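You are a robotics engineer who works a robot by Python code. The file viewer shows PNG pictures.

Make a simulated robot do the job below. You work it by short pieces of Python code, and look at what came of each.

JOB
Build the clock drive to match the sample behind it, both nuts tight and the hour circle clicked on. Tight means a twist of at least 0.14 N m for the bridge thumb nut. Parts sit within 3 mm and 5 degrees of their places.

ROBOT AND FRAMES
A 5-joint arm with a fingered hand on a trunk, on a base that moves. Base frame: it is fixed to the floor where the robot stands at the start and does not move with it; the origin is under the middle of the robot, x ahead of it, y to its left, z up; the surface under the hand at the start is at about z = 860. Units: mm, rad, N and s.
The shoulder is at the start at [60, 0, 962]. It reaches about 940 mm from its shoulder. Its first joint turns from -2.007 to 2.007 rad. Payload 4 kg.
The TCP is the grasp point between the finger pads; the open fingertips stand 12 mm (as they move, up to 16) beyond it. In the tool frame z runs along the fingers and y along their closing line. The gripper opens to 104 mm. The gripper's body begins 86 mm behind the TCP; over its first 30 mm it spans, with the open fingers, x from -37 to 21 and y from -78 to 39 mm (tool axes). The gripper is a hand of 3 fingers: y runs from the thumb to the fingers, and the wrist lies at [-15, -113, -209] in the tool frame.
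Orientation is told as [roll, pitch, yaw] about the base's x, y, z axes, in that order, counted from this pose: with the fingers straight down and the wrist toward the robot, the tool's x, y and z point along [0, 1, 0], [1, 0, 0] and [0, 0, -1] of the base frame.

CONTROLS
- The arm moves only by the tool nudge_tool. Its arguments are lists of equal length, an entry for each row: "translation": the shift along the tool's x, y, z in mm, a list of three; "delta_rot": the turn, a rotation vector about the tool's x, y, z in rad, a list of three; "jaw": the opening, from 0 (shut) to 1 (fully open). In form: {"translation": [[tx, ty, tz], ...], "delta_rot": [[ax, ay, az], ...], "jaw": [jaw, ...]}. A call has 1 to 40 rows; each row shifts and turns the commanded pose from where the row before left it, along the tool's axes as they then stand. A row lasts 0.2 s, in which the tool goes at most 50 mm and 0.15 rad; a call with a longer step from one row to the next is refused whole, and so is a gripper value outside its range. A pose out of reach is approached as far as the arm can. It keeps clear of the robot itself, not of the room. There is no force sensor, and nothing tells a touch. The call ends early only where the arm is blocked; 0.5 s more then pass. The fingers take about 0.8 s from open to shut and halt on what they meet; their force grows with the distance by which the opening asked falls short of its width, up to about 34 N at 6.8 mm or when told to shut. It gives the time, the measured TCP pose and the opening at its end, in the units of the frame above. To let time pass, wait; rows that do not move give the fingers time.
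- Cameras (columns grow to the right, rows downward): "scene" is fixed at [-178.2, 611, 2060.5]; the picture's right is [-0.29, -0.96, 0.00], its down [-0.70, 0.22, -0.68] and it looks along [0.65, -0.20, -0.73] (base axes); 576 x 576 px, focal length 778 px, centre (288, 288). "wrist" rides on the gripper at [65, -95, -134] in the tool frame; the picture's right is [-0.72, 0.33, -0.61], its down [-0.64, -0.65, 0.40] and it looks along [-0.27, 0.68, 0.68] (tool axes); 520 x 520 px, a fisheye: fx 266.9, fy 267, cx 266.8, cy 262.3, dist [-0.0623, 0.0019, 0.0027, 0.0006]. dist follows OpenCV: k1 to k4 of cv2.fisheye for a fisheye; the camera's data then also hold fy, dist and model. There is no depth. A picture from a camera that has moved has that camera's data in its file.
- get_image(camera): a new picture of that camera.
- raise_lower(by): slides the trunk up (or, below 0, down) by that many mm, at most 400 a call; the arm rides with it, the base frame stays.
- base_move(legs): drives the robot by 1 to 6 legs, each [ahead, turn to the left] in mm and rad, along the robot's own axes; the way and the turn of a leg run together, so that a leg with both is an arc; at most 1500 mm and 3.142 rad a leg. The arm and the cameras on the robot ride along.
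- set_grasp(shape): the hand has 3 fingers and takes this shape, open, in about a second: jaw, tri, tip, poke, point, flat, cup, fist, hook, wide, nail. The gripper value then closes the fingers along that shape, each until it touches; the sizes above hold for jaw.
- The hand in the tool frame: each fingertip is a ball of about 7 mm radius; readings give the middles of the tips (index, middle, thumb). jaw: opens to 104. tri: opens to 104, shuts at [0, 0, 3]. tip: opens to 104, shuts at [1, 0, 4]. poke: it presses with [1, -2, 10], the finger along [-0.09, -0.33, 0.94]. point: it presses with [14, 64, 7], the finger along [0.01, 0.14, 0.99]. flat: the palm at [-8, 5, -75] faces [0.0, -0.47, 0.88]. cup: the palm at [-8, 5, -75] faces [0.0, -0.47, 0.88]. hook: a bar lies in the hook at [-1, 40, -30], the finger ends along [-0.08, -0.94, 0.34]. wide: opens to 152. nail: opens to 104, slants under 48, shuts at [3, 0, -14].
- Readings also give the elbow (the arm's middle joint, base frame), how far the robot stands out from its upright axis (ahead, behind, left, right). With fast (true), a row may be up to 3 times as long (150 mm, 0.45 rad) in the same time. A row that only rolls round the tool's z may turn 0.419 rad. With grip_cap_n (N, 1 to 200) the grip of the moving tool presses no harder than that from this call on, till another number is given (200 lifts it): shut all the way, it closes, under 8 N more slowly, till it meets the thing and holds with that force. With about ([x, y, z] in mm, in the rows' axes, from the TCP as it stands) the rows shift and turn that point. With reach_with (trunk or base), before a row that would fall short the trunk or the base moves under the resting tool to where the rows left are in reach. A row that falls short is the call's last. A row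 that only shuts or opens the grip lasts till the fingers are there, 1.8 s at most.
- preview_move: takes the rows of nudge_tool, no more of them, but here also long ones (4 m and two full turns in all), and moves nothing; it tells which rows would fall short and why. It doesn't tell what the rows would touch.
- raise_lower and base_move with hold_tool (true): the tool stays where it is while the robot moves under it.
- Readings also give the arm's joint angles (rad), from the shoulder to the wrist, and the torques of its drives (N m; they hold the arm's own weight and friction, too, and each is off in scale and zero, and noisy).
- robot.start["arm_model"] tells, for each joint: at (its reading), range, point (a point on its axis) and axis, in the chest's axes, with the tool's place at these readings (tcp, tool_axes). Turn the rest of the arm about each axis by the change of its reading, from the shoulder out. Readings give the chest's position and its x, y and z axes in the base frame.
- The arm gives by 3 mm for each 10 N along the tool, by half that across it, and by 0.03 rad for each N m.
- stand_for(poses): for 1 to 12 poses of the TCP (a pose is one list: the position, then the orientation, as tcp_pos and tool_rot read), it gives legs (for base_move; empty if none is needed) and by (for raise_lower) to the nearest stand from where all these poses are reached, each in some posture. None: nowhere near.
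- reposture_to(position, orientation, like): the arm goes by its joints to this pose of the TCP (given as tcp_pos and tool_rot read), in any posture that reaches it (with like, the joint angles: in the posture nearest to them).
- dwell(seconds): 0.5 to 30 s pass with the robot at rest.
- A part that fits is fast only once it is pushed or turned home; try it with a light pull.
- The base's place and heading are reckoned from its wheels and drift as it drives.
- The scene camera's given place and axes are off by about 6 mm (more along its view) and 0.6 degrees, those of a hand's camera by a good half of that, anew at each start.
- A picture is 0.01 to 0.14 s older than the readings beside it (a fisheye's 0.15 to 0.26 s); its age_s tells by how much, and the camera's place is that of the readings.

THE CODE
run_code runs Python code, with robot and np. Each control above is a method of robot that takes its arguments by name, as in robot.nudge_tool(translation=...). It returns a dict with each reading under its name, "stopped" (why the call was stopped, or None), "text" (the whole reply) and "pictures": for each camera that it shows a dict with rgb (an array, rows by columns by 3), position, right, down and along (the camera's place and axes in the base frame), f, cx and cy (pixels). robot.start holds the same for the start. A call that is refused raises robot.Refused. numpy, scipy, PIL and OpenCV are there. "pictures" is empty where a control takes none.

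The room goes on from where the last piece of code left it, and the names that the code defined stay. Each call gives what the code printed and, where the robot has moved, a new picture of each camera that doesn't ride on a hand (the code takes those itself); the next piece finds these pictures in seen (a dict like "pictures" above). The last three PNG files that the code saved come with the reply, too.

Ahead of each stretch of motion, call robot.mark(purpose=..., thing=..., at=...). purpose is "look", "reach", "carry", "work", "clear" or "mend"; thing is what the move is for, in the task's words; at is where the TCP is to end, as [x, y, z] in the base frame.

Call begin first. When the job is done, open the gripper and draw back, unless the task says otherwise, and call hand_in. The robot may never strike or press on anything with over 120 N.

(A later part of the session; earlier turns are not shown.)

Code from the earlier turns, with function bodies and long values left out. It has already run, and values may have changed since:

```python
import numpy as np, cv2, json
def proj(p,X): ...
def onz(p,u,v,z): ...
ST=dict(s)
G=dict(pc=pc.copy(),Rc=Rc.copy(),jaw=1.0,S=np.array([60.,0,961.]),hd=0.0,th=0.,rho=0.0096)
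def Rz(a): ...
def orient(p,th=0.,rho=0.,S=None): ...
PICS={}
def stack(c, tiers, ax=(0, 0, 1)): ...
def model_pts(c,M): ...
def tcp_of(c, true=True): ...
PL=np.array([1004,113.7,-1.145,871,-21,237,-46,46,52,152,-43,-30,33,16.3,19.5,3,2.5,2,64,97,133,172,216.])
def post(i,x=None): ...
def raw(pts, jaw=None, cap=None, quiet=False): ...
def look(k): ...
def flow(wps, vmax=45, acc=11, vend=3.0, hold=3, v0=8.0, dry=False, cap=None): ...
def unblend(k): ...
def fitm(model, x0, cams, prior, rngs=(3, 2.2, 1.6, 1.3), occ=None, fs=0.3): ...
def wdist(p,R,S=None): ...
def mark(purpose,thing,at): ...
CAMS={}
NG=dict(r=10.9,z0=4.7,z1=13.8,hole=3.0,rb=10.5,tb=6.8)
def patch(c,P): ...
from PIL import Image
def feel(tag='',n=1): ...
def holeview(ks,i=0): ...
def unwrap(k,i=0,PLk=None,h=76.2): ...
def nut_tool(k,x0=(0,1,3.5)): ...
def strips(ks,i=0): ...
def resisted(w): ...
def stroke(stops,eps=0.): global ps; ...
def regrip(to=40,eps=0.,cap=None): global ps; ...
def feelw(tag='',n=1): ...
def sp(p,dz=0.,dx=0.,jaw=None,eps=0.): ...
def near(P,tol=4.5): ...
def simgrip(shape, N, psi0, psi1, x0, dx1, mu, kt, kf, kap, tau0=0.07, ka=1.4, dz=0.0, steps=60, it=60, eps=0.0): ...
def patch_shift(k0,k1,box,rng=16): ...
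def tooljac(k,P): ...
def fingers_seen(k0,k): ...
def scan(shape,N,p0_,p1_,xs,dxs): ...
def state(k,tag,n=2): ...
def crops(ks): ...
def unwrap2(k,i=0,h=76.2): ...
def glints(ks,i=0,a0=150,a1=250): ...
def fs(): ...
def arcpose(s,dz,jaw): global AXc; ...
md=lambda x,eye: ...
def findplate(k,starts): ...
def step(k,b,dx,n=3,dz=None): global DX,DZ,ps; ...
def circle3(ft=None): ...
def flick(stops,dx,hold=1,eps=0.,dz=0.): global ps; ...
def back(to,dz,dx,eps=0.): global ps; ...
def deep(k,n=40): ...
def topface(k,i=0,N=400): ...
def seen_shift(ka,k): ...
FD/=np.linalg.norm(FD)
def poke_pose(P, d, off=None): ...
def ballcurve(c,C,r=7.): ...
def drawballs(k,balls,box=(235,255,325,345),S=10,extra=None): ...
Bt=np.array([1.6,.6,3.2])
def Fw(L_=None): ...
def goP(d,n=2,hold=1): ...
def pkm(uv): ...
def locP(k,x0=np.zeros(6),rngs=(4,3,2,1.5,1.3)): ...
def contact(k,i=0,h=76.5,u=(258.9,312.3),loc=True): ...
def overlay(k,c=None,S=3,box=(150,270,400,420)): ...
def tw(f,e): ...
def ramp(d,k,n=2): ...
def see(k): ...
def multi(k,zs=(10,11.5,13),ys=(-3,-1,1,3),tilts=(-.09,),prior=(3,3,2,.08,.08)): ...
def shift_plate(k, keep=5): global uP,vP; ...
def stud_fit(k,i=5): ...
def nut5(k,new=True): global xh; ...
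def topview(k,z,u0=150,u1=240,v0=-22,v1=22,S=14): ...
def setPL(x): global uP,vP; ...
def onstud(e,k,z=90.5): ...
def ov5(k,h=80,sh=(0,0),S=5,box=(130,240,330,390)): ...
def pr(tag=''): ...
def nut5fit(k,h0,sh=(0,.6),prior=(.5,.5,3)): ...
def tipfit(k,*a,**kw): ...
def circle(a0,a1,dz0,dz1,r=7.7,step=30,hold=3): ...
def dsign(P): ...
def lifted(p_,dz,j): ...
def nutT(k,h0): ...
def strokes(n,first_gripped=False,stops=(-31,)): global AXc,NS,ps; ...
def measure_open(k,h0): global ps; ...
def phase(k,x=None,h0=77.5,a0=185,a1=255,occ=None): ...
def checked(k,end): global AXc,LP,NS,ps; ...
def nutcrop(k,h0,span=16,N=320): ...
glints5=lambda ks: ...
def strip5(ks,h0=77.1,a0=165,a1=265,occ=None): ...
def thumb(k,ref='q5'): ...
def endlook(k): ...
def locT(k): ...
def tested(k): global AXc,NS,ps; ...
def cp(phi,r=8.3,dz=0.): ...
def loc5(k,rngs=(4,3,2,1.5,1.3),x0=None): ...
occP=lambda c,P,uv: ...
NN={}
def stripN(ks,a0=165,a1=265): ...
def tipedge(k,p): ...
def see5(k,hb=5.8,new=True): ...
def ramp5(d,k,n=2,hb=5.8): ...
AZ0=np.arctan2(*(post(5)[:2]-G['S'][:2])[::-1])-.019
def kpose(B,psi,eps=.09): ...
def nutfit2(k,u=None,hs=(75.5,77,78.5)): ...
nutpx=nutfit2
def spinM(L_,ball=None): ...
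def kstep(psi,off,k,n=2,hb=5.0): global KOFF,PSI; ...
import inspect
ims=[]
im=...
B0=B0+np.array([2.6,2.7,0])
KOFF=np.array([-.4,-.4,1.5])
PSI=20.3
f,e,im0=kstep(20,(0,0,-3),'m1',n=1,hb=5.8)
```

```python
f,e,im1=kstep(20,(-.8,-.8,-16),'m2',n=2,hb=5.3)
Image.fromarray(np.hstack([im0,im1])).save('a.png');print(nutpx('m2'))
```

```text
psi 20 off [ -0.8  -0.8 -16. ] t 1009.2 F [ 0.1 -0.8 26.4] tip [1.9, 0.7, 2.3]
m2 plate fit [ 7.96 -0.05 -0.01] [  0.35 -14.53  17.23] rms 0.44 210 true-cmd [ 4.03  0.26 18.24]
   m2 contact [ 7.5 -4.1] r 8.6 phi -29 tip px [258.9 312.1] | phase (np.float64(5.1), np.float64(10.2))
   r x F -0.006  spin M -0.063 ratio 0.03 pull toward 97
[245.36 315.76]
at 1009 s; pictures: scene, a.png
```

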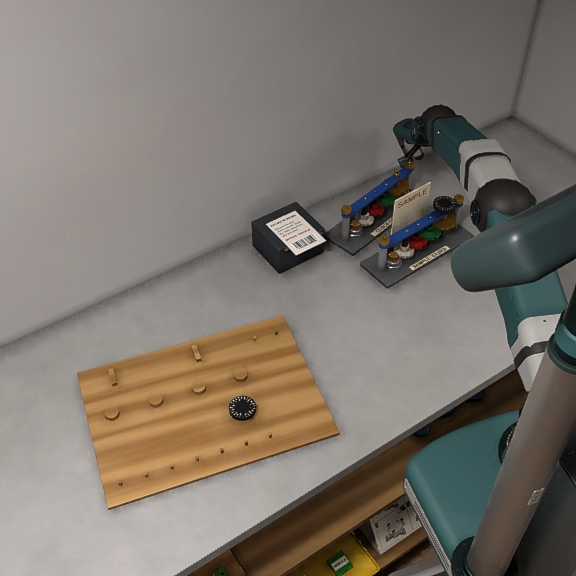

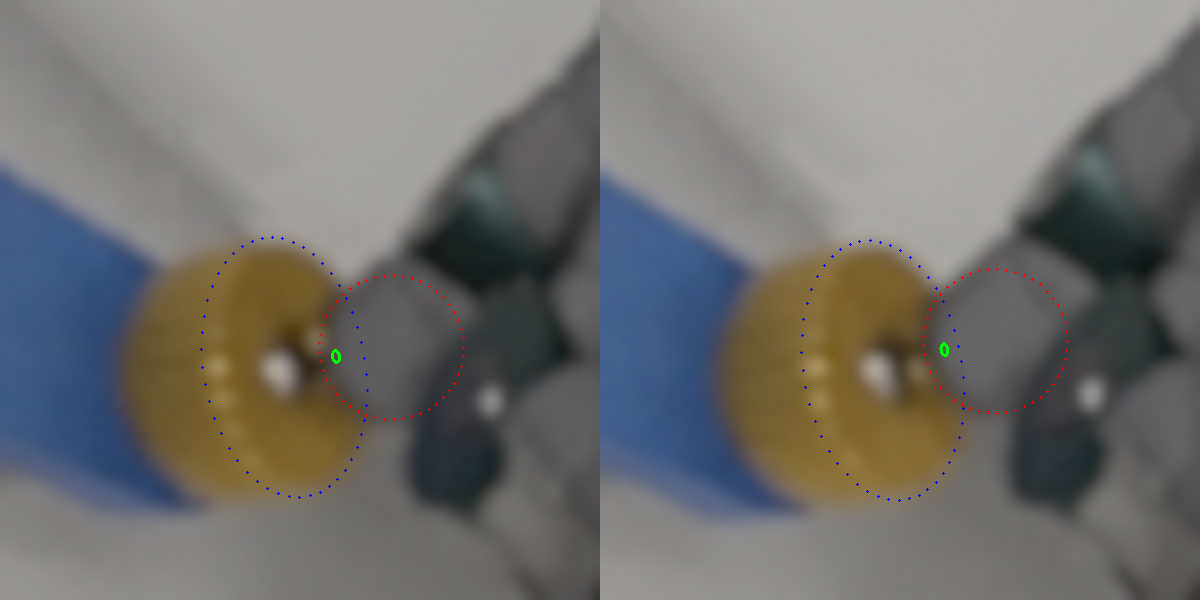

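```python
for k in ['k0','k1','k2','k3','k4','k5','k6','k7','k8','k9','m0','m1','m2']:
    p=PICS[k];f,m=spinM(p['st']);e,_=see5(k,5.3 if f[2]>15 else 5.8,new=False)
    print('      off',(p['pc']+p['Rc']@Bt-B0).round(1),'F',f.round(1),'M %.3f'%m,'rxF %.3f'%tw(f,e),p['st']['fingertips'][0])
```

```text
k0 contact [ 8.3 -3.3] r 9.0 phi -21 tip px [259.4 311.4] | phase (np.float64(5.3), np.float64(8.9))
      off [ 0.3  0.  -3. ] F [0.7 1.  5.9] M -0.008 rxF 0.011 [2.2, 0.4, 3.2]
   k1 contact [ 7.3 -3. ] r 7.8 phi -22 tip px [258.8 312.6] | phase (np.float64(6.4), np.float64(7.7))
      off [ -0.5  -0.8 -16. ] F [ 1.9  0.7 24.5] M -0.046 rxF 0.011 [1.4, 0.2, 3.3]
   k2 contact [ 6.5 -2.8] r 7.1 phi -23 tip px [258.4 313.4] | phase (np.float64(6.7), np.float64(9.5))
      off [ -0.9  -2.2 -29. ] F [ 3.6 -0.5 39.3] M -0.135 rxF 0.007 [1.7, -2.1, 1.4]
   k3 contact [ 5.5 -2.8] r 6.2 phi -27 tip px [257.7 314.1] | phase (np.float64(5.2), np.float64(4.9))
      off [ -1.5  -7.2 -31. ] F [ 3.  10.4 41.6] M -0.035 rxF 0.066 [1.7, -2.1, 1.4]
   k4 contact [ 5.2 -3.2] r 6.1 phi -32 tip px [258.2 313.1] | phase (np.float64(14.7), np.float64(4.7))
      off [ -1.9 -10.  -33. ] F [-0.3 12.6 44.5] M 0.011 rxF 0.064 [1.7, -0.4, 2.4]
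   k5 contact [ 4.5 -4. ] r 6.0 phi -41 tip px [258.8 311.7] | phase (np.float64(11.1), np.float64(4.4))
      off [ -5.7 -11.8 -35. ] F [ 1.8 13.6 47.9] M 0.027 rxF 0.069 [2.6, 0.7, 2.8]
   k6 contact [ 3.5 -4. ] r 5.3 phi -49 tip px [260.  308.9] | phase (np.float64(8.3), np.float64(4.8))
      off [-11.2 -12.5 -36. ] F [ 3.9 15.5 48. ] M 0.043 rxF 0.070 [2.3, 4.2, 4.1]
   k7 contact [ 2.7 -4.2] r 5.0 phi -58 tip px [261.6 306.5] | phase (np.float64(6.8), np.float64(5.1))
      off [-15.5 -10.3 -36.5] F [11.4 13.9 46.7] M 0.122 rxF 0.086 [0.9, 6.4, 5.5]
   k8 contact [ 4.8 -5.3] r 7.2 phi -48 tip px [258.7 311.6] | phase (np.float64(6.0), np.float64(9.5))
      off [-2.6 -2.7 -3. ] F [ 0.6 -0.9  6.9] M -0.058 rxF -0.001 [2.0, -0.3, 2.7]
   k9 contact [ 7.1 -7. ] r 10.0 phi -44 tip px [260.3 312.5] | phase (np.float64(6.7), np.float64(8.2))
      off [ -4.   -4.7 -30. ] F [ 3.3  0.7 44. ] M -0.101 rxF 0.028 [2.3, -0.8, 2.3]
   m0 contact [ 4.1 -8.4] r 9.3 phi -64 tip px [258.3 314.2] | phase (np.float64(7.2), np.float64(8.2))
      off [-2.9 -2.9  1.8] F [-0.4 -0.   0.5] M -0.030 rxF -0.004 [1.3, -1.6, 2.3]
   m1 contact [ 5.6 -3.7] r 6.7 phi -33 tip px [258.5 313. ] | phase (np.float64(6.1), np.float64(8.1))
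      off [-0.  0. -3.] F [-0.3 -0.2  6.4] M -0.027 rxF -0.002 [2.7, -1.2, 2.8]
   m2 contact [ 7.5 -4.1] r 8.6 phi -29 tip px [258.9 312.1] | phase (np.float64(5.1), np.float64(10.2))
      off [ -0.8  -0.8 -16. ] F [ 0.1 -0.8 26.4] M -0.063 rxF -0.006 [1.9, 0.7, 2.3]
at 1009 s; pictures: none, as the robot has not moved
```

```python
f,e,im2=kstep(19,(-4,-2.5,-24),'m3',n=2,hb=5.3)
Image.fromarray(np.hstack([im1,im2])).save('a.png');print(nutpx('m3'))
```

```text
psi 19 off [ -4.   -2.5 -24. ] t 1010.1 F [ 2.2  0.7 35.9] tip [1.9, 0.7, 2.3]
m3 plate fit [ 7.35 -0.02 -0.26] [ -0.51 -14.85  16.45] rms 0.47 207 true-cmd [ 6.4   1.76 26.36]
   m3 contact [ 7.2 -4. ] r 8.2 phi -29 tip px [259.  311.6] | phase (np.float64(5.6), np.float64(8.7))
   r x F 0.014  spin M -0.040 ratio 0.07 pull toward -163
[245.87 315.43]
at 1010 s; pictures: scene, a.png
```

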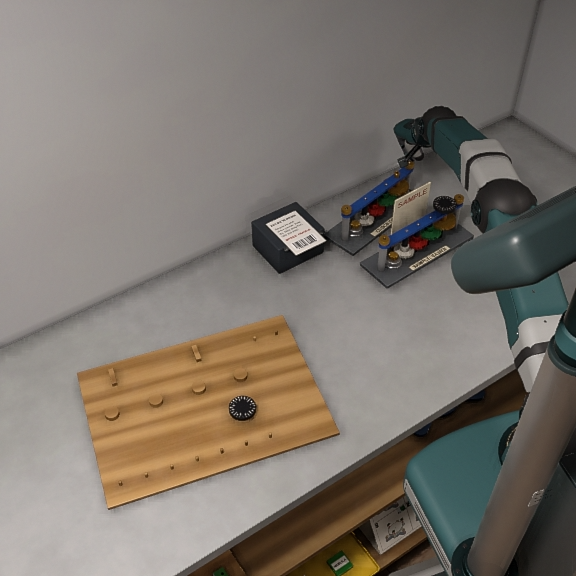

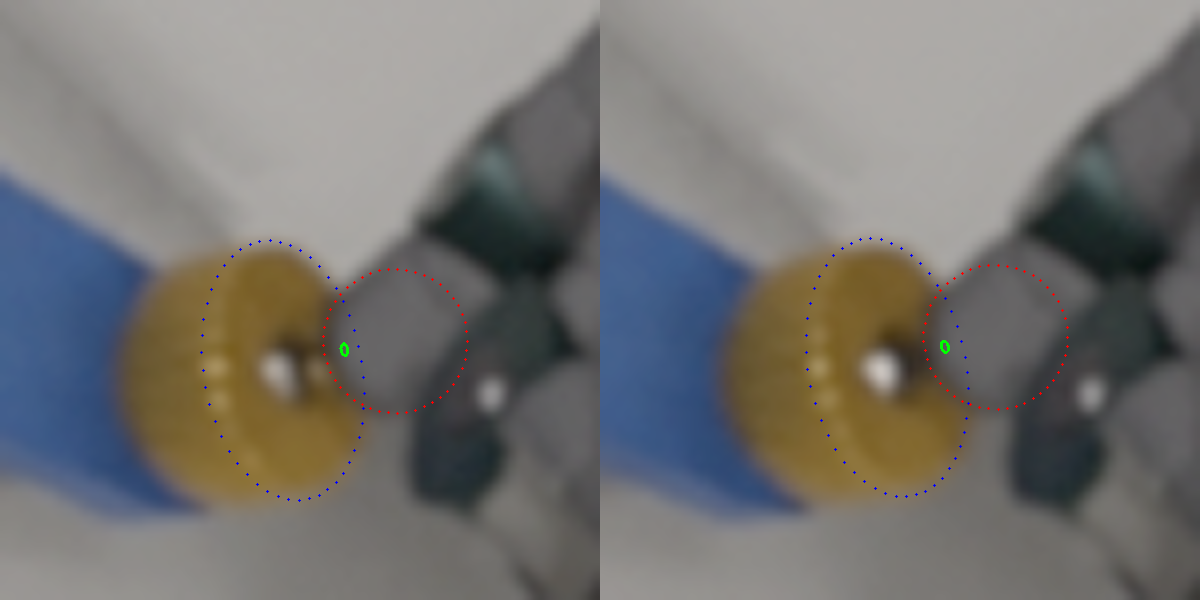

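```python
f,e,im3=kstep(14,(-7.5,-6.8,-30.5),'m4',n=2,hb=5.3)
Image.fromarray(np.hstack([im2,im3])).save('a.png');print(nutpx('m4'))
```

```text
psi 14 off [ -7.5  -6.8 -30.5] t 1011.4 F [ 7.3  8.7 43.3] tip [1.7, 1.8, 2.4]
m4 plate fit [ 5.89  0.49 -0.24] [  0.17 -12.55  11.12] rms 0.46 208 true-cmd [ 7.63  5.82 33.36]
   m4 contact [ 6.8 -4.4] r 8.1 phi -33 tip px [259.9 310.2] | phase (np.float64(4.7), np.float64(6.0))
   r x F 0.091  spin M -0.005 ratio 0.26 pull toward -130
[247.09 314.55]
at 1011 s; pictures: scene, a.png
```

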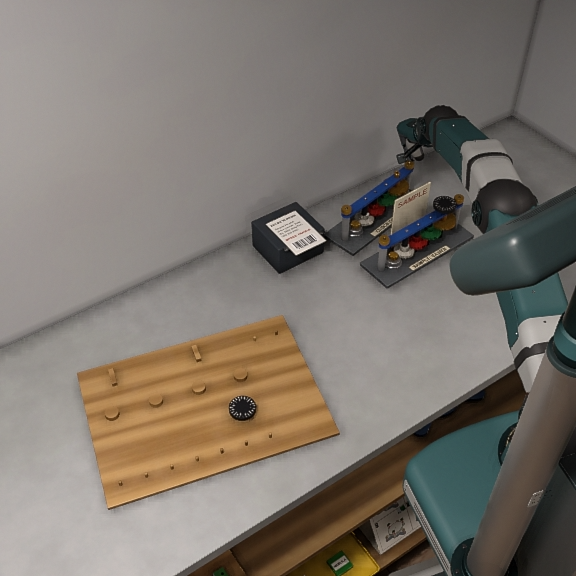

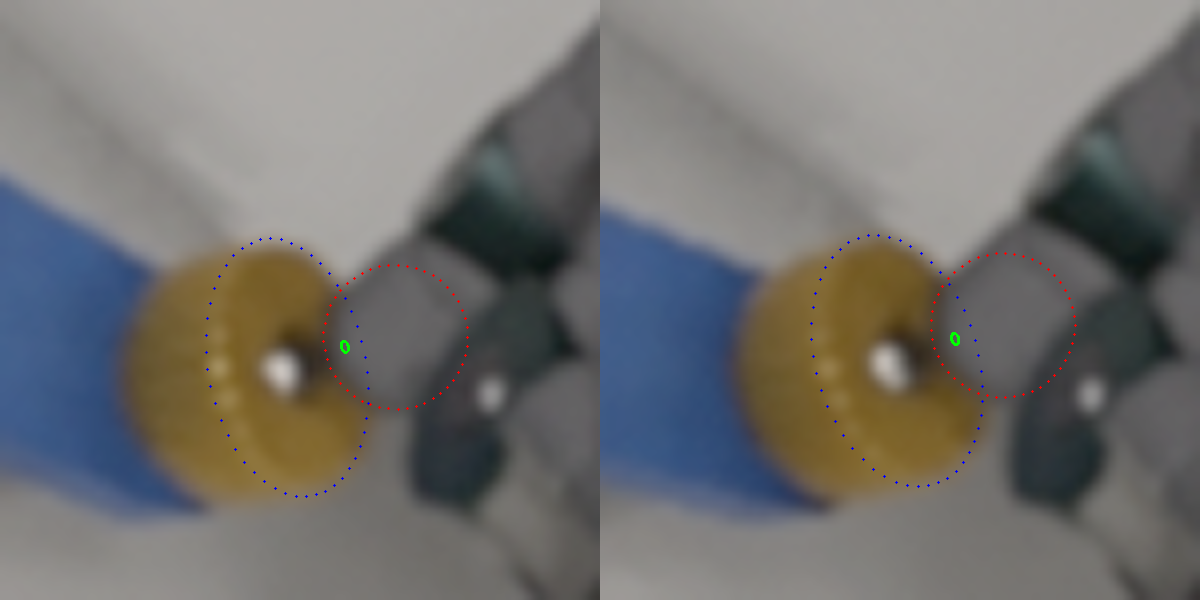

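```python
f,e,im4=kstep(8.5,(-10.3,-8.8,-32.8),'m5',n=2,hb=5.3)
Image.fromarray(np.hstack([im3,im4])).save('a.png');print(nutpx('m5'))
```

```text
psi 8.5 off [-10.3  -8.8 -32.8] t 1012.7 F [15.8 10.4 47.1] tip [2.6, 0.7, 2.7]
m5 plate fit [ 6.25  3.77 -1.7 ] [  2.2  -20.29  12.21] rms 0.50 198 true-cmd [10.62  7.97 35.08]
   m5 contact [ 5.5 -4.3] r 7.0 phi -38 tip px [259.3 311. ] | phase (np.float64(5.1), np.float64(4.6))
   r x F 0.125  spin M -0.203 ratio 0.40 pull toward -147
[247.39 315.62]
at 1013 s; pictures: scene, a.png
```

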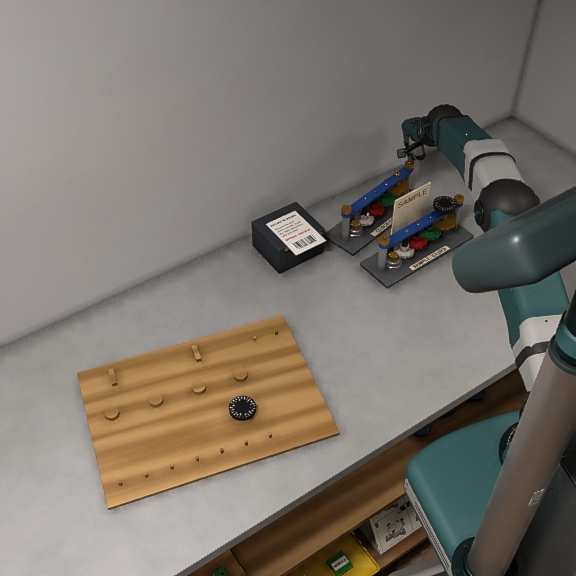

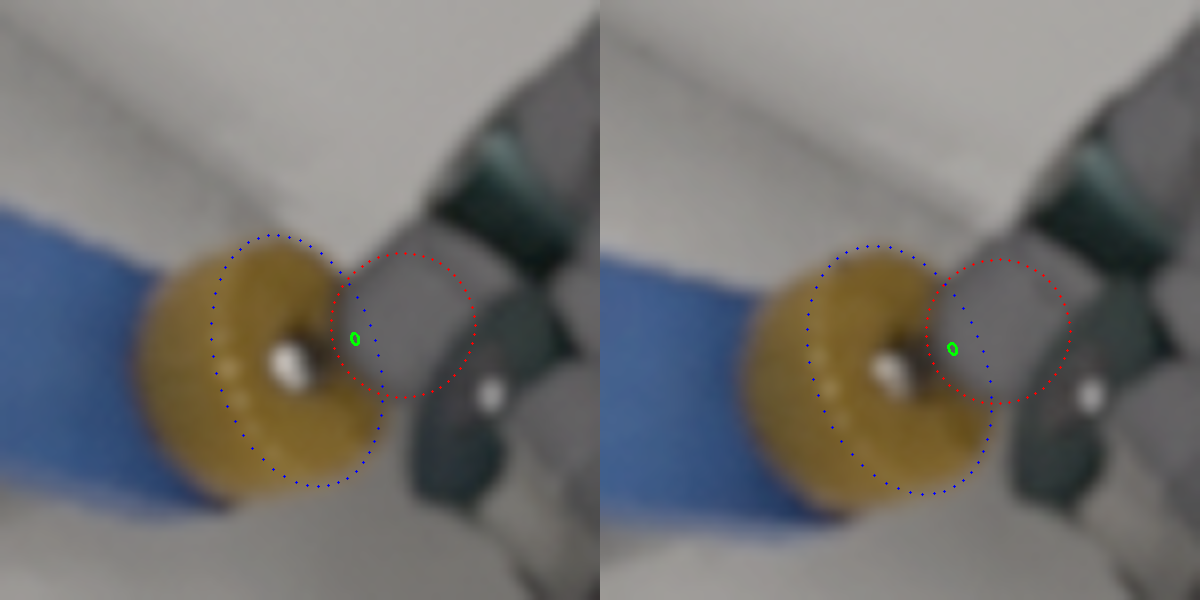

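```python
f,e,im5=kstep(3,(-11,-12,-35),'m6',n=2,hb=5.3)
Image.fromarray(np.hstack([im4,im5])).save('a.png');print(nutpx('m6'));print(ST['joint torques'],PICS['m5']['st']['joint torques'],PICS['m4']['st']['joint torques'])
```

```text
psi 3 off [-11. -12. -35.] t 1014.0 F [21.7 10.1 47.1] tip [2.4, -0.5, 1.6]
m6 plate fit [ 4.03 -2.47  2.05] [-4.13  1.28  8.14] rms 0.55 225 true-cmd [11.81  7.25 38.38]
   m6 contact [ 4.4 -5.6] r 7.1 phi -52 tip px [257.3 311.5] | phase (np.float64(5.6), np.float64(6.7))
   r x F 0.166  spin M -0.073 ratio 0.51 pull toward -155
[244.79 315.14]
[11.6, 16.88, -0.1, 20.44, -0.1, 9.75, -1.33] [10.97, 15.08, -0.25, 19.27, -0.08, 8.65, -1.16] [8.65, 11.04, -0.17, 15.15, -0.08, 6.61, -0.64]
at 1014 s; pictures: scene, a.png
```

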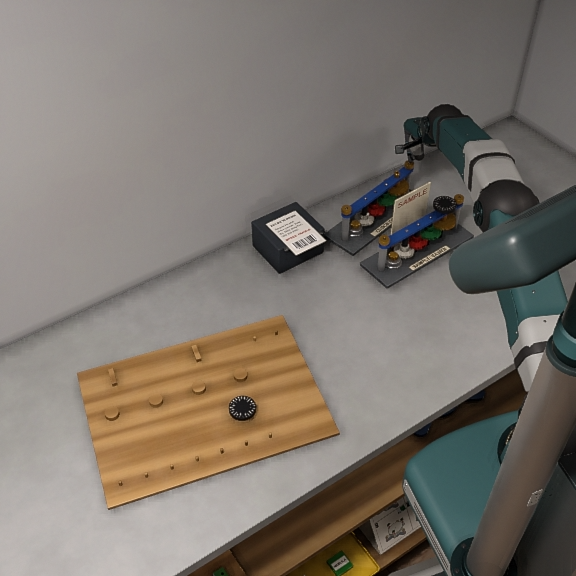

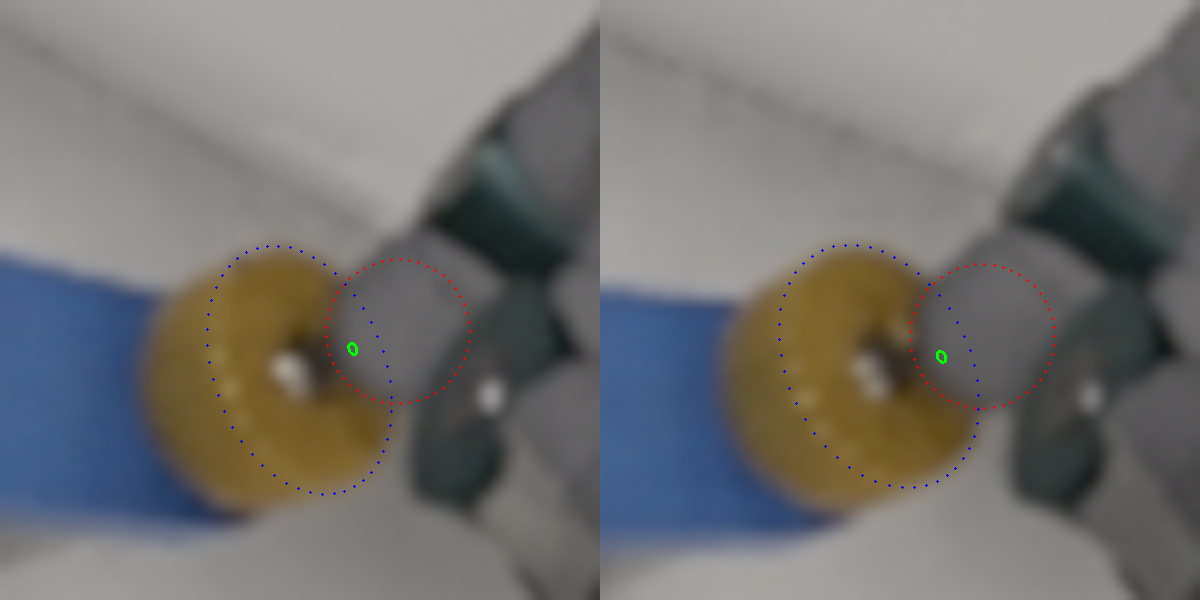

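```python
print(B0-post(5),NN['m1']-post(5),PL,NG)
print([k for k in PICS][-60:])
```

```text
[ 2.07  0.17 93.67] [-1.98  3.79 90.7 ] [992.34 116.6   -1.07 873.81 -20.61 235.86 -46.03  44.18  52.51 163.05 -43.48 -30.64  33.69  16.03  19.34   2.86   2.71   2.88  63.9   97.07 132.93 171.58
 215.91] {'r': 10.9, 'z0': 4.7, 'z1': 13.8, 'hole': 3.0, 'rb': 10.5, 'tb': 6.8}
['p6', 'p7', 'p8', 'p9', 'p10', 'p11', 'p12', 'p13', 'p14', 'p15', 'p16', 'p17', 'p18', 'p19', 'p20', 'w4', 'w5', 'w6', 'w7', 'w8', 'w9', 'w10', 'q0', 'q7', 'q8', 'q9', 'q10', 'q11', 'q12', 'q13', 'q14a', 'q14b', 'q14', 'q15a', 'q15b', 'q15c', 'r0', 'r1', 'r2', 'q16', 's0a', 's0b', 's0c', 't20', 't21', 't22', 't23', 't24', 't25', 't26', 't27', 't28', 't29', 't30', 't31', 't32', 'k0', 'k8', 'k9', 'm0']
at 1014 s; pictures: none, as the robot has not moved
```

```python
for k in ['p1','p2','p3','p4','p5','p6','p8','p10','p12','p14','p16','p18','p20']:
    if k in PICS:
        p=PICS[k];f,m=spinM(p['st']);y=p['Rc'][:,1]
        print(k,(p['pc']+p['Rc']@Bt-post(0)).round(1),'az %.3f eps %.3f'%(np.arctan2(y[1],y[0]),np.arcsin(y[2])),'F',f.round(1),p['st']['fingertips'][0], 'true-cmd',(tcp_of(CAMS[k])[0]-p['pc']).round(1) if k in CAMS else None)
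AZ5=AZ0
for az in (0.073,):
    AZ0=az
    for psi in (22,10,0,-10):
        r=kpose(post(0)+[2,-3,94],psi);R=orient(r[:3],r[3],r[4]);print(psi,r.round(2),'finger dir',(R@FD).round(2),'wdist',round(wdist(r[:3],R)))
AZ0=AZ5
for psi in (22,10,0,-10):
    r=kpose(B0,psi);R=orient(r[:3],r[3],r[4]);print(psi,r.round(2),'finger dir',(R@FD).round(2),'wdist',round(wdist(r[:3],R)))
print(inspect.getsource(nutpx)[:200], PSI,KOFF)
```

```text
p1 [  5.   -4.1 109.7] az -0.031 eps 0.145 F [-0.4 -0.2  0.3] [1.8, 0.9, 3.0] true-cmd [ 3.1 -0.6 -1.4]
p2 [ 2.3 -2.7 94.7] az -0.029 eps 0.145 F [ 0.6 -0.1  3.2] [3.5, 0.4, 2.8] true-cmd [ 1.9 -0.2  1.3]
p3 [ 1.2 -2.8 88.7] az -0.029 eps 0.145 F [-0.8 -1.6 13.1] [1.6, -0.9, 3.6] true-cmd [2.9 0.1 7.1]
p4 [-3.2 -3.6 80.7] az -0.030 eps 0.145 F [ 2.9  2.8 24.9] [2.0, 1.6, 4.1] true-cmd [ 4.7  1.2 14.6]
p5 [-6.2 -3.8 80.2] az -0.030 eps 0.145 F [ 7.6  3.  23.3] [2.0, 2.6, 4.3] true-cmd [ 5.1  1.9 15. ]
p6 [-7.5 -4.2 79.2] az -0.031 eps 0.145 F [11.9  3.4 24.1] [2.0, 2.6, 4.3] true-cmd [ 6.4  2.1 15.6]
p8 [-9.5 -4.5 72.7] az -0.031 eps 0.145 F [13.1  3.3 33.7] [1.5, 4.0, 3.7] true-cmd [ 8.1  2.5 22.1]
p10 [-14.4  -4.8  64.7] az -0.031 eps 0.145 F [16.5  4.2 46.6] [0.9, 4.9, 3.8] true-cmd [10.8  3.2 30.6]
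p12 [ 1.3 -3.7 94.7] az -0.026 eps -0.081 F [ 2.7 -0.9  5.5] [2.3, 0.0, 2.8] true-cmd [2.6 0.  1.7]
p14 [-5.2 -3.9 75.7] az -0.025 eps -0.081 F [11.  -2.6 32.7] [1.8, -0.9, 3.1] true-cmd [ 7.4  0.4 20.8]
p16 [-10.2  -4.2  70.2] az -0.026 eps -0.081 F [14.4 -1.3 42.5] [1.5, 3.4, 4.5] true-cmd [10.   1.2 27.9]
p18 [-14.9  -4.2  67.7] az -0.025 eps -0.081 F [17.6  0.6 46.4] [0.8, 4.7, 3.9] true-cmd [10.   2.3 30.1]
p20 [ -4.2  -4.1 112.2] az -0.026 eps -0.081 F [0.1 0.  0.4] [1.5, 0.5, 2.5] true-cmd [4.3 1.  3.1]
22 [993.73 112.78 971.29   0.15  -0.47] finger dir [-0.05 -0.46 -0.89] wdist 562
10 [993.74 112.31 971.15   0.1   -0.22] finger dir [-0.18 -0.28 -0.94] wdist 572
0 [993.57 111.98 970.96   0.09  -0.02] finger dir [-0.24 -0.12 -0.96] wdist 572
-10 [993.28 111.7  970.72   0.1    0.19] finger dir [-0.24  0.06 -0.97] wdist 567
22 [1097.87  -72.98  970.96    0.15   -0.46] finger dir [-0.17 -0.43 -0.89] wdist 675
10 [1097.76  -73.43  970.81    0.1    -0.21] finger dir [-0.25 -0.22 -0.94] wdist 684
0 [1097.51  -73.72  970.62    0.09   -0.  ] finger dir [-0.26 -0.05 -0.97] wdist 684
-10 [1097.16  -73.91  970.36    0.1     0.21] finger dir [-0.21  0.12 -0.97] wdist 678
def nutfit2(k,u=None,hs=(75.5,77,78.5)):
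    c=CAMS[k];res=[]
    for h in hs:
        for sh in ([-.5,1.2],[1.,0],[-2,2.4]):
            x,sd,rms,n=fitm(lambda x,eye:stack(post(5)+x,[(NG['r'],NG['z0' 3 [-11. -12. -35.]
at 1014 s; pictures: none, as the robot has not moved
```

```python
mark('clear','bridge thumb nut (second)',kpose(B0+[-3,-3.5,14],3)[:3])
rows=[kpose(B0+np.array(o),3) for o in [(-8,-9,-33),(-5.5,-6.5,-28),(-4.2,-5,-18),(-3.3,-4,-7),(-3,-3.5,3),(-3,-3.5,11)]]
raw([list(r) for r in rows]+[list(rows[-1])]*2,quiet=True);print(spinM(ST))
e,im=see5('m7',16)
Image.fromarray(im).save('a.png')
```

```text
(array([-1.05,  0.23,  0.85]), np.float64(-0.025627464121211762))
m7 plate fit [3.92 0.81 1.24] [ -0.47 -11.92   3.6 ] rms 0.50 228 true-cmd [ 2.85 -0.96  3.65]
   m7 contact [ 0.1 -4.2] r 4.2 phi -88 tip px [255.5 314. ] | phase (np.float64(5.1), np.float64(3.8))
at 1016 s; pictures: scene, a.png
```

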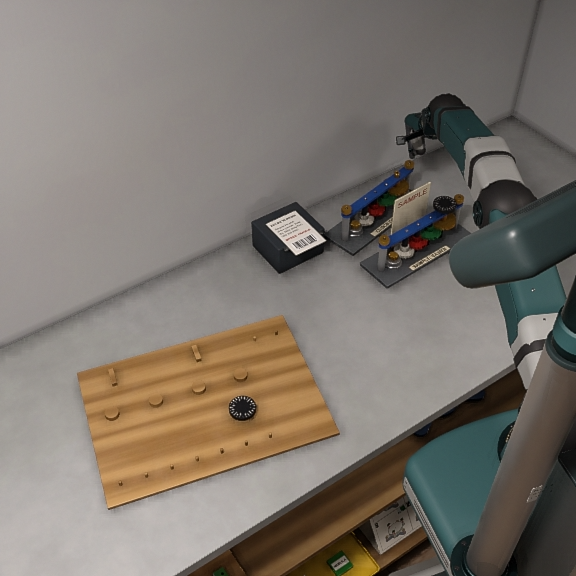

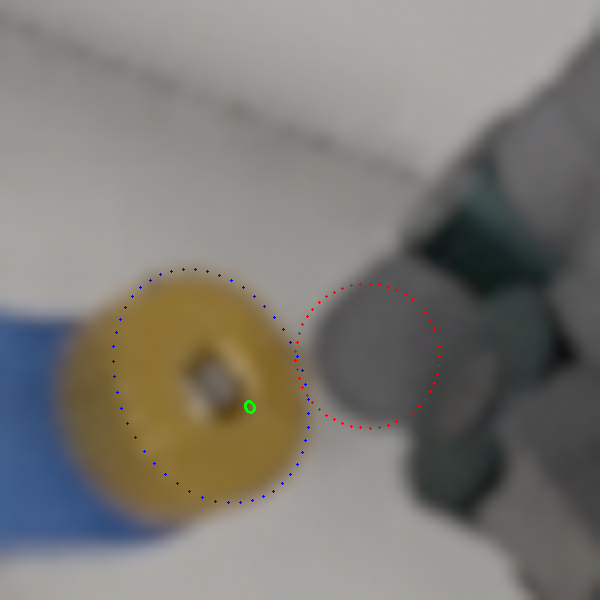

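```python
AZ0=0.073
B0=post(0)+[4.5,1.5,93.7]
r=kpose(B0+[0,0,8],20)
mark('reach','bridge thumb nut (first)',kpose(B0,20)[:3])
p0=G['pc'].copy();mid=(p0+r[:3])/2;mid[2]=p0[2]+12
flow([[*mid,(G['th']+r[3])/2,(G['rho']+r[4])/2,1],[*r,1]],hold=4)
PSI=20;KOFF=np.array([0,0,8.])
look('n0k');unblend('n0k');locP('n0k',np.array([4.8,.5,0,0,-.005,.005]))
print(spinM(ST))
x0,y0=180,240;S=6
Image.fromarray(cv2.resize((255*(PICS['n0k']['rgb'][y0:y0+120,x0:x0+120]/255.)**.6).astype(np.uint8),None,fx=S,fy=S,interpolation=cv2.INTER_CUBIC)).save('a.png')
```

```text
t 1019.0 tcp [993.35, 115.73, 980.0] err [-2.9 -1.4  1. ] rot err [ 4. -1. -2.] w 0.0 chest z 1135.4 tq [0.68, -22.99, -0.17, -6.46, -0.08, -0.9, -0.02]
n0k plate fit [3.94 0.48 1.69] [-2.63 -7.84  4.53] rms 0.43 261 true-cmd [0.26 0.43 1.24]
(array([ 0.05, -0.07, -0.1 ]), np.float64(-0.01401777106085671))
at 1019 s; pictures: scene, a.png
```

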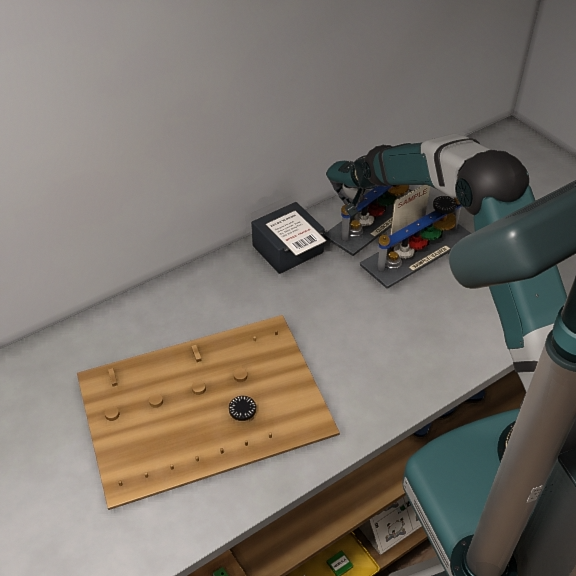

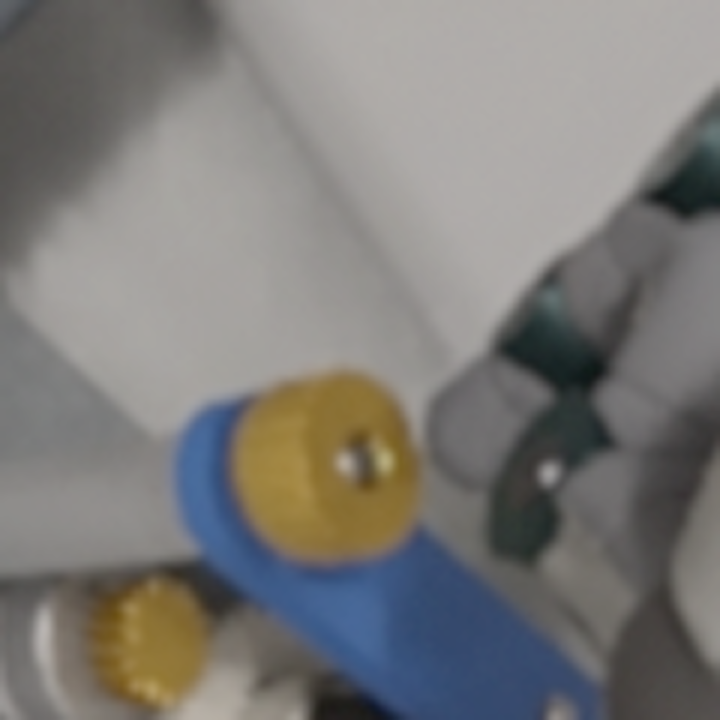

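```python
NI=0
def nutpxI(k,hs=(75.5,77,78.5)):
    c=CAMS[k];res=[]
    for h in hs:
        for sh in ([0,0],[1.5,-1],[-1.5,1.5]):
            x,sd,rms,n=fitm(lambda x,eye:stack(post(NI)+x,[(NG['r'],NG['z0'],NG['z1'],'tbs',NG['hole'])]),[*sh,h],[c],[1.5,1.5,1.5],occ=occP,rngs=(2.5,1.8,1.3));res.append((rms/n,x,rms,n))
    _,x,rms,n=min(res,key=lambda r:r[0]);return proj(c,(post(NI)+x+[0,0,13.8])[None])[0]
def phaseI(k,N,a0,a1):
    c=CAMS[k];P=N-[0,0,13.1];ad=np.linspace(a0,a1,141);a=PL[2]+np.radians(ad);z=np.linspace(14.2,12.6,8);A,Z=np.meshgrid(a,z)
    g=patch(c,P+np.c_[10.6*np.cos(A.ravel()),10.6*np.sin(A.ravel()),Z.ravel()]).reshape(8,141,3).sum(2).mean(0)
    g=(g-np.polyval(np.polyfit(ad,g,3),ad))*np.hanning(141);F=(g*np.exp(2j*np.pi*ad/15)).sum()
    return round(float(np.degrees(np.angle(F))/24)%15,1),round(float(abs(F))/70,1)
X0P=np.array([4.5,.5,-.002,1.,-.008,.006])
def see0(k,hb=5.8,new=True):
    if new: look(k);unblend(k);locP(k,X0P)
    c=CAMS[k];u=nutpxI(k);N=np.array(onz(c,u[0],u[1],PL[3]+90.1)).ravel();NN[k]=N
    t=tipedge(k,(261,309.5));B=np.array(onz(c,t[0],t[1],N[2]+hb)).ravel();e=B-N
    print('  ',k,'contact',e[:2].round(1),'r %.1f phi %.0f'%(np.hypot(*e[:2]),np.degrees(np.arctan2(e[1],e[0]))),'tip px',t.round(1),'nut px',u.round(1),'N',(N-post(NI)).round(1),'| phase',phaseI(k,N,180,260))
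    x0,y0=210,270;S=8;im=cv2.resize((255*(PICS[k]['rgb'][y0:y0+75,x0:x0+75]/255.)**.6).astype(np.uint8),None,fx=S,fy=S,interpolation=cv2.INTER_CUBIC)
    a=np.linspace(0,2*np.pi,50);D=lambda q,col:[cv2.circle(im,(int((u_-x0+.5)*S),int((v_-y0+.5)*S)),1,col,-1) for u_,v_ in q]
    D(np.c_[t[0]+9*np.cos(a),t[1]+9*np.sin(a)],(255,0,0));D(proj(c,N+10.8*np.c_[np.cos(a),np.sin(a),0*a]),(0,0,255));D(proj(c,np.r_[B[:2],N[2]]+.5*np.c_[np.cos(a),np.sin(a),0*a]),(0,255,0))
    return e,im
see5_old=see5;see5=see0
e,im=see0('n0k',14.5,new=False);Image.fromarray(im).save('a.png')
for k in ['m1','k0','k1','m3','n0k']:
    tp,tR=tcp_of(CAMS[k]);print(k,'nut top in tool',(tR.T@(NN[k]-tp)).round(1),'ball-nut',(tp+tR@Bt-NN[k]).round(1), 'rot',(Rz(.25 if k!='n0k' else 0)@(tp+tR@Bt-NN[k])).round(1))
```

```text
n0k contact [-1.3  3.3] r 3.5 phi 112 tip px [256.5 311.8] nut px [242.3 318.1] N [ 1.8  1.  90.1] | phase (0.7, 0.7)
m1 nut top in tool [ 8.4 -6.2  5.5] ball-nut [ 7.4 -4.6  4.8] rot [ 8.3 -2.6  4.8]
k0 nut top in tool [ 7.3 -6.2  7.1] ball-nut [ 6.9 -3.2  6. ] rot [ 7.5 -1.4  6. ]
k1 nut top in tool [ 7.3 -7.1  5.7] ball-nut [ 7.9 -3.4  4.8] rot [ 8.5 -1.3  4.8]
m3 nut top in tool [ 7.9 -5.7  6.1] ball-nut [ 6.5 -4.2  5.3] rot [ 7.4 -2.5  5.3]
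n0k nut top in tool [ 5.6 -3.5 15.1] ball-nut [ 2.9  0.9 12.8] rot [ 2.9  0.9 12.8]
at 1019 s; pictures: a.png
```

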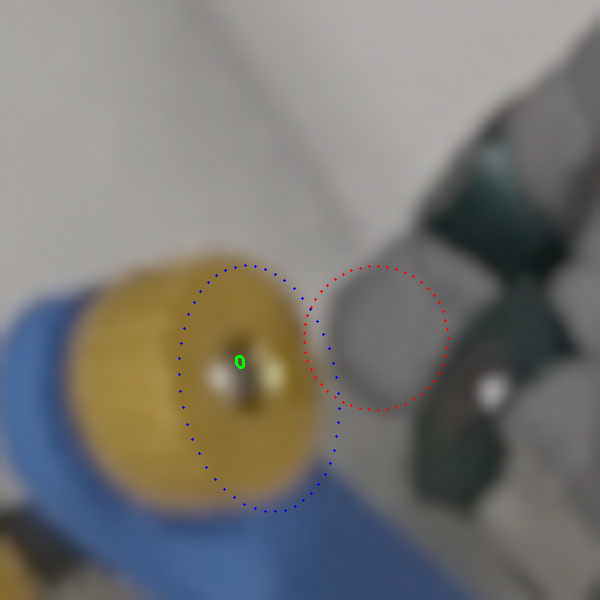

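```python
k='n0k';c=CAMS[k];tp,tR=tcp_of(c)
def occT(c,P,uv): return (np.hypot(uv[:,0]-259.5,uv[:,1]-311.5)<9.5)|((uv[:,0]>259)&(uv[:,1]<335))
ims=[]
for h in (74.5,76.3,78):
    x,sd,rms,n=fitm(lambda x,eye:stack(post(0)+x,[(NG['r'],NG['z0'],NG['z1'],'tbs',NG['hole'])]),[-.5,1.5,h],[c],[1.5,1.5,.3],occ=occT,rngs=(3,2.5,1.8,1.3))
    u=proj(c,(post(0)+x+[0,0,13.8])[None])[0];N=np.array(onz(c,u[0],u[1],PL[3]+90.1)).ravel();print(x.round(1),rms,n,u.round(1),'N',(N-post(0)).round(1),'ball-nut',(tp+tR@Bt-N).round(1))
    x0,y0=210,285;S=8;im=cv2.resize((255*(PICS[k]['rgb'][y0:y0+55,x0:x0+55]/255.)**.6).astype(np.uint8),None,fx=S,fy=S,interpolation=cv2.INTER_CUBIC)
    for q in model_pts(c,stack(post(0)+x,[(NG['r'],NG['z0'],NG['z1'],'tbs',NG['hole'])])) if False else [np.vstack(model_pts(c,stack(post(0)+x,[(NG['r'],NG['z0'],NG['z1'],'tbs',NG['hole'])])))]:
        for u_,v_ in proj(c,q): cv2.circle(im,(int((u_-x0+.5)*S),int((v_-y0+.5)*S)),1,(0,0,255),-1)
    ims.append(im)
Image.fromarray(np.hstack(ims)).save('a.png')
N=np.array(onz(c,240.5,316.8,PL[3]+90.1)).ravel();print((N-post(0)).round(1),(tp+tR@Bt-N).round(1))
```

```text
[-0.6  3.2 76.5] 0.42458327010363345 92 [239.5 316.8] N [-0.4  3.2 90.1] ball-nut [ 5.2 -1.3 12.8]
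[-0.5  3.2 76.4] 0.4024020838953782 92 [239.5 316.8] N [-0.4  3.2 90.1] ball-nut [ 5.1 -1.3 12.8]
[-0.8  3.3 76.7] 0.41872220588476916 92 [239.5 316.8] N [-0.4  3.2 90.1] ball-nut [ 5.1 -1.2 12.8]
[ 0.6  2.7 90.1] [ 4.2 -0.8 12.8]
at 1019 s; pictures: a.png
```

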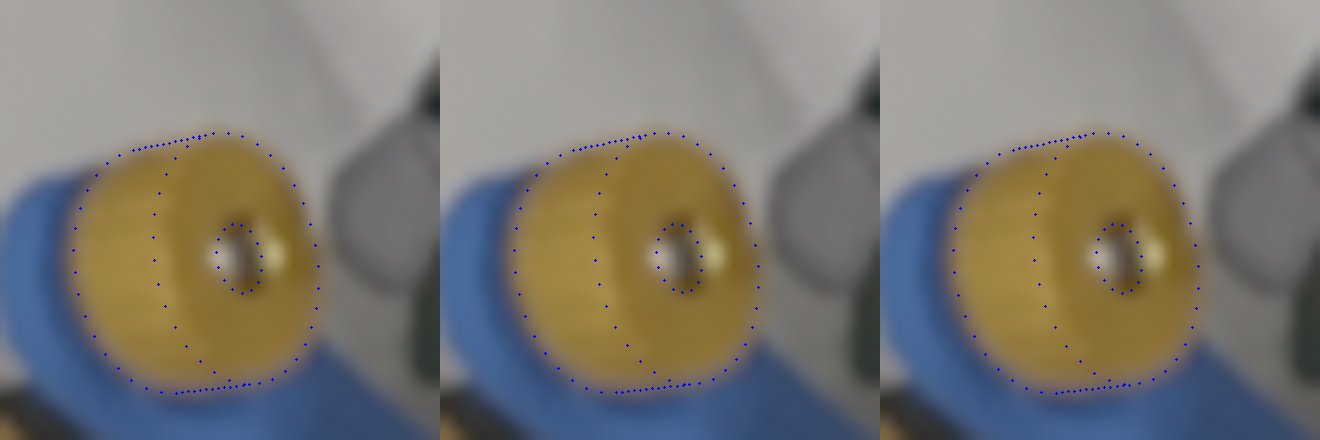

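```python
def nutpxI(k):
    c=CAMS[k];res=[];t=tipedge(k,(260,311))
    oc=lambda c,P,uv:(np.hypot(uv[:,0]-t[0],uv[:,1]-t[1])<10.5)|(uv[:,0]>t[0]-1)
    for sh in ([-.5,3.2],[1.,2],[-2,4.2]):
        x,sd,rms,n=fitm(lambda x,eye:stack(post(NI)+x,[(NG['r'],NG['z0'],NG['z1'],'tbs',NG['hole'])]),[*sh,76.4],[c],[1.5,1.5,.3],occ=oc,rngs=(3,2.2,1.6,1.3));res.append((rms/n,x,rms,n))
    _,x,rms,n=min(res,key=lambda r:r[0]);return proj(c,(post(NI)+x+[0,0,13.8])[None])[0]
sh=np.array([1.9,-.5,0]);B0=B0+sh;KOFF=KOFF-sh
mark('work','bridge thumb nut (first; tighten)',kpose(B0+[-8,-14,-35],3)[:3])
raw([list(kpose(B0+[0,0,4],20)),list(kpose(B0+[0,0,1],20))],quiet=True);KOFF=np.array([0,0,1.])
f,e,im0=kstep(20,(0,0,-2.5),'n1k',n=1,hb=5.8)
Image.fromarray(im0).save('a.png')
for k in ['n1k']:
    tp,tR=tcp_of(CAMS[k]);print(k,'nut top in tool',(tR.T@(NN[k]-tp)).round(1),'ball-nut',(tp+tR@Bt-NN[k]).round(1))
```

```text
psi 20 off [ 0.   0.  -2.5] t 1020.9 F [0.3 0.  3.7] tip [2.1, -1.3, 2.9]
n1k plate fit [ 5.17 -1.74  0.87] [ 2.63 -3.5  10.9 ] rms 0.44 265 true-cmd [ 3.19 -1.94  3.96]
   n1k contact [ 7.6 -1.3] r 7.8 phi -9 tip px [258.7 312.7] nut px [245.4 317.3] N [ 0.7  0.7 90.1] | phase (7.0, 5.0)
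   r x F 0.001  spin M 0.005 ratio 0.09 pull toward -173
n1k nut top in tool [ 7.7 -7.2  6. ] ball-nut [ 8.9 -1.6  5.1]
at 1021 s; pictures: scene, a.png
```

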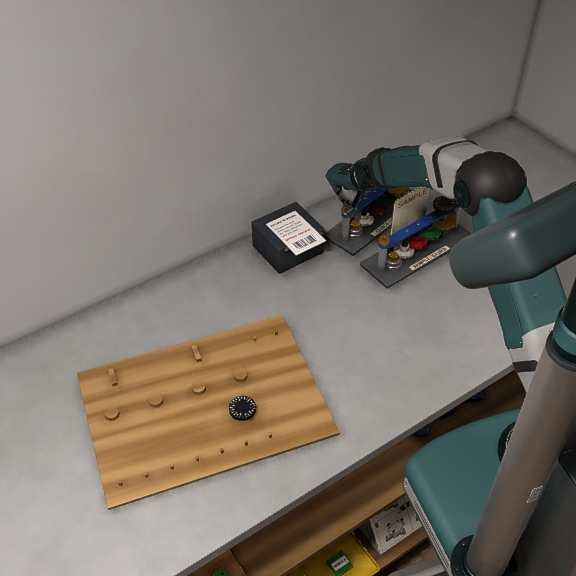

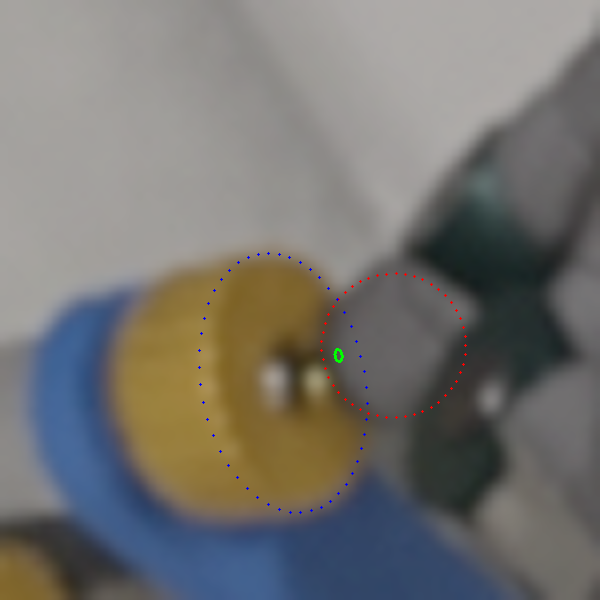

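```python
f,e,im1=kstep(20,(-2.2,-1.0,-15.5),'n2k',n=2,hb=5.3)
Image.fromarray(np.hstack([im0,im1])).save('a.png')
```

```text
psi 20 off [ -2.2  -1.  -15.5] t 1022.2 F [ 1.4  0.  22.5] tip [1.2, -0.4, 3.0]
n2k plate fit [ 6.71 -0.21  1.93] [-0.39 -6.13 12.21] rms 0.44 264 true-cmd [ 5.78 -1.13 14.86]
   n2k contact [ 7.1 -1.3] r 7.2 phi -10 tip px [259.3 312.4] nut px [246.9 316.5] N [ 0.3  1.2 90.1] | phase (6.2, 7.1)
   r x F 0.002  spin M -0.043 ratio 0.06 pull toward -179
at 1022 s; pictures: scene, a.png
```

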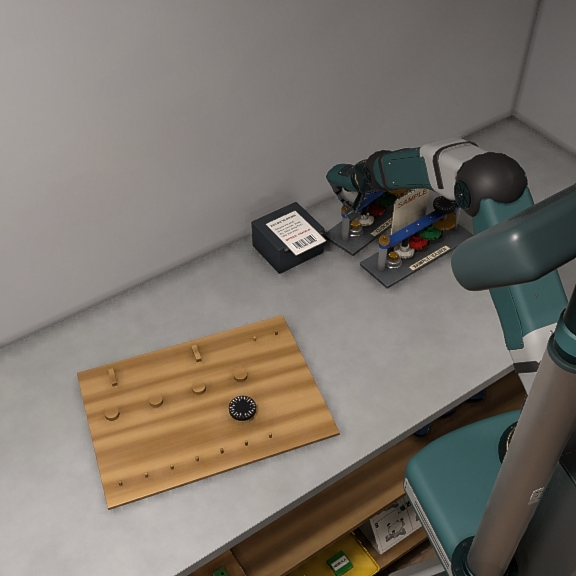

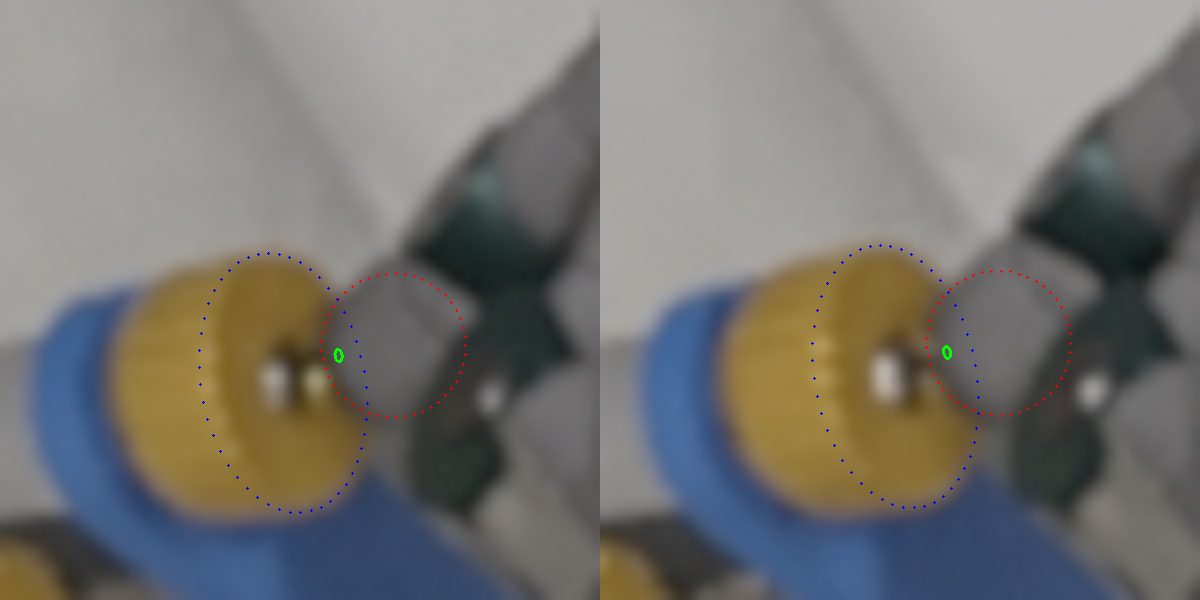

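```python
f,e,im2=kstep(19,(-3.0,-2.8,-26),'n3k',n=2,hb=5.3)
Image.fromarray(np.hstack([im1,im2])).save('a.png')
```

```text
psi 19 off [ -3.   -2.8 -26. ] t 1023.1 F [ 2.7  2.  36.4] tip [1.2, -0.4, 3.0]
n3k plate fit [ 6.53 -1.37  1.2 ] [ 1.98 -3.63 12.4 ] rms 0.39 262 true-cmd [ 5.2  -0.19 25.77]
   n3k contact [ 5.7 -1.6] r 5.9 phi -15 tip px [259.1 312.2] nut px [247.7 315.2] N [ 0.8  0.6 90.1] | phase (6.2, 7.9)
   r x F 0.016  spin M -0.071 ratio 0.09 pull toward -144
at 1023 s; pictures: scene, a.png
```

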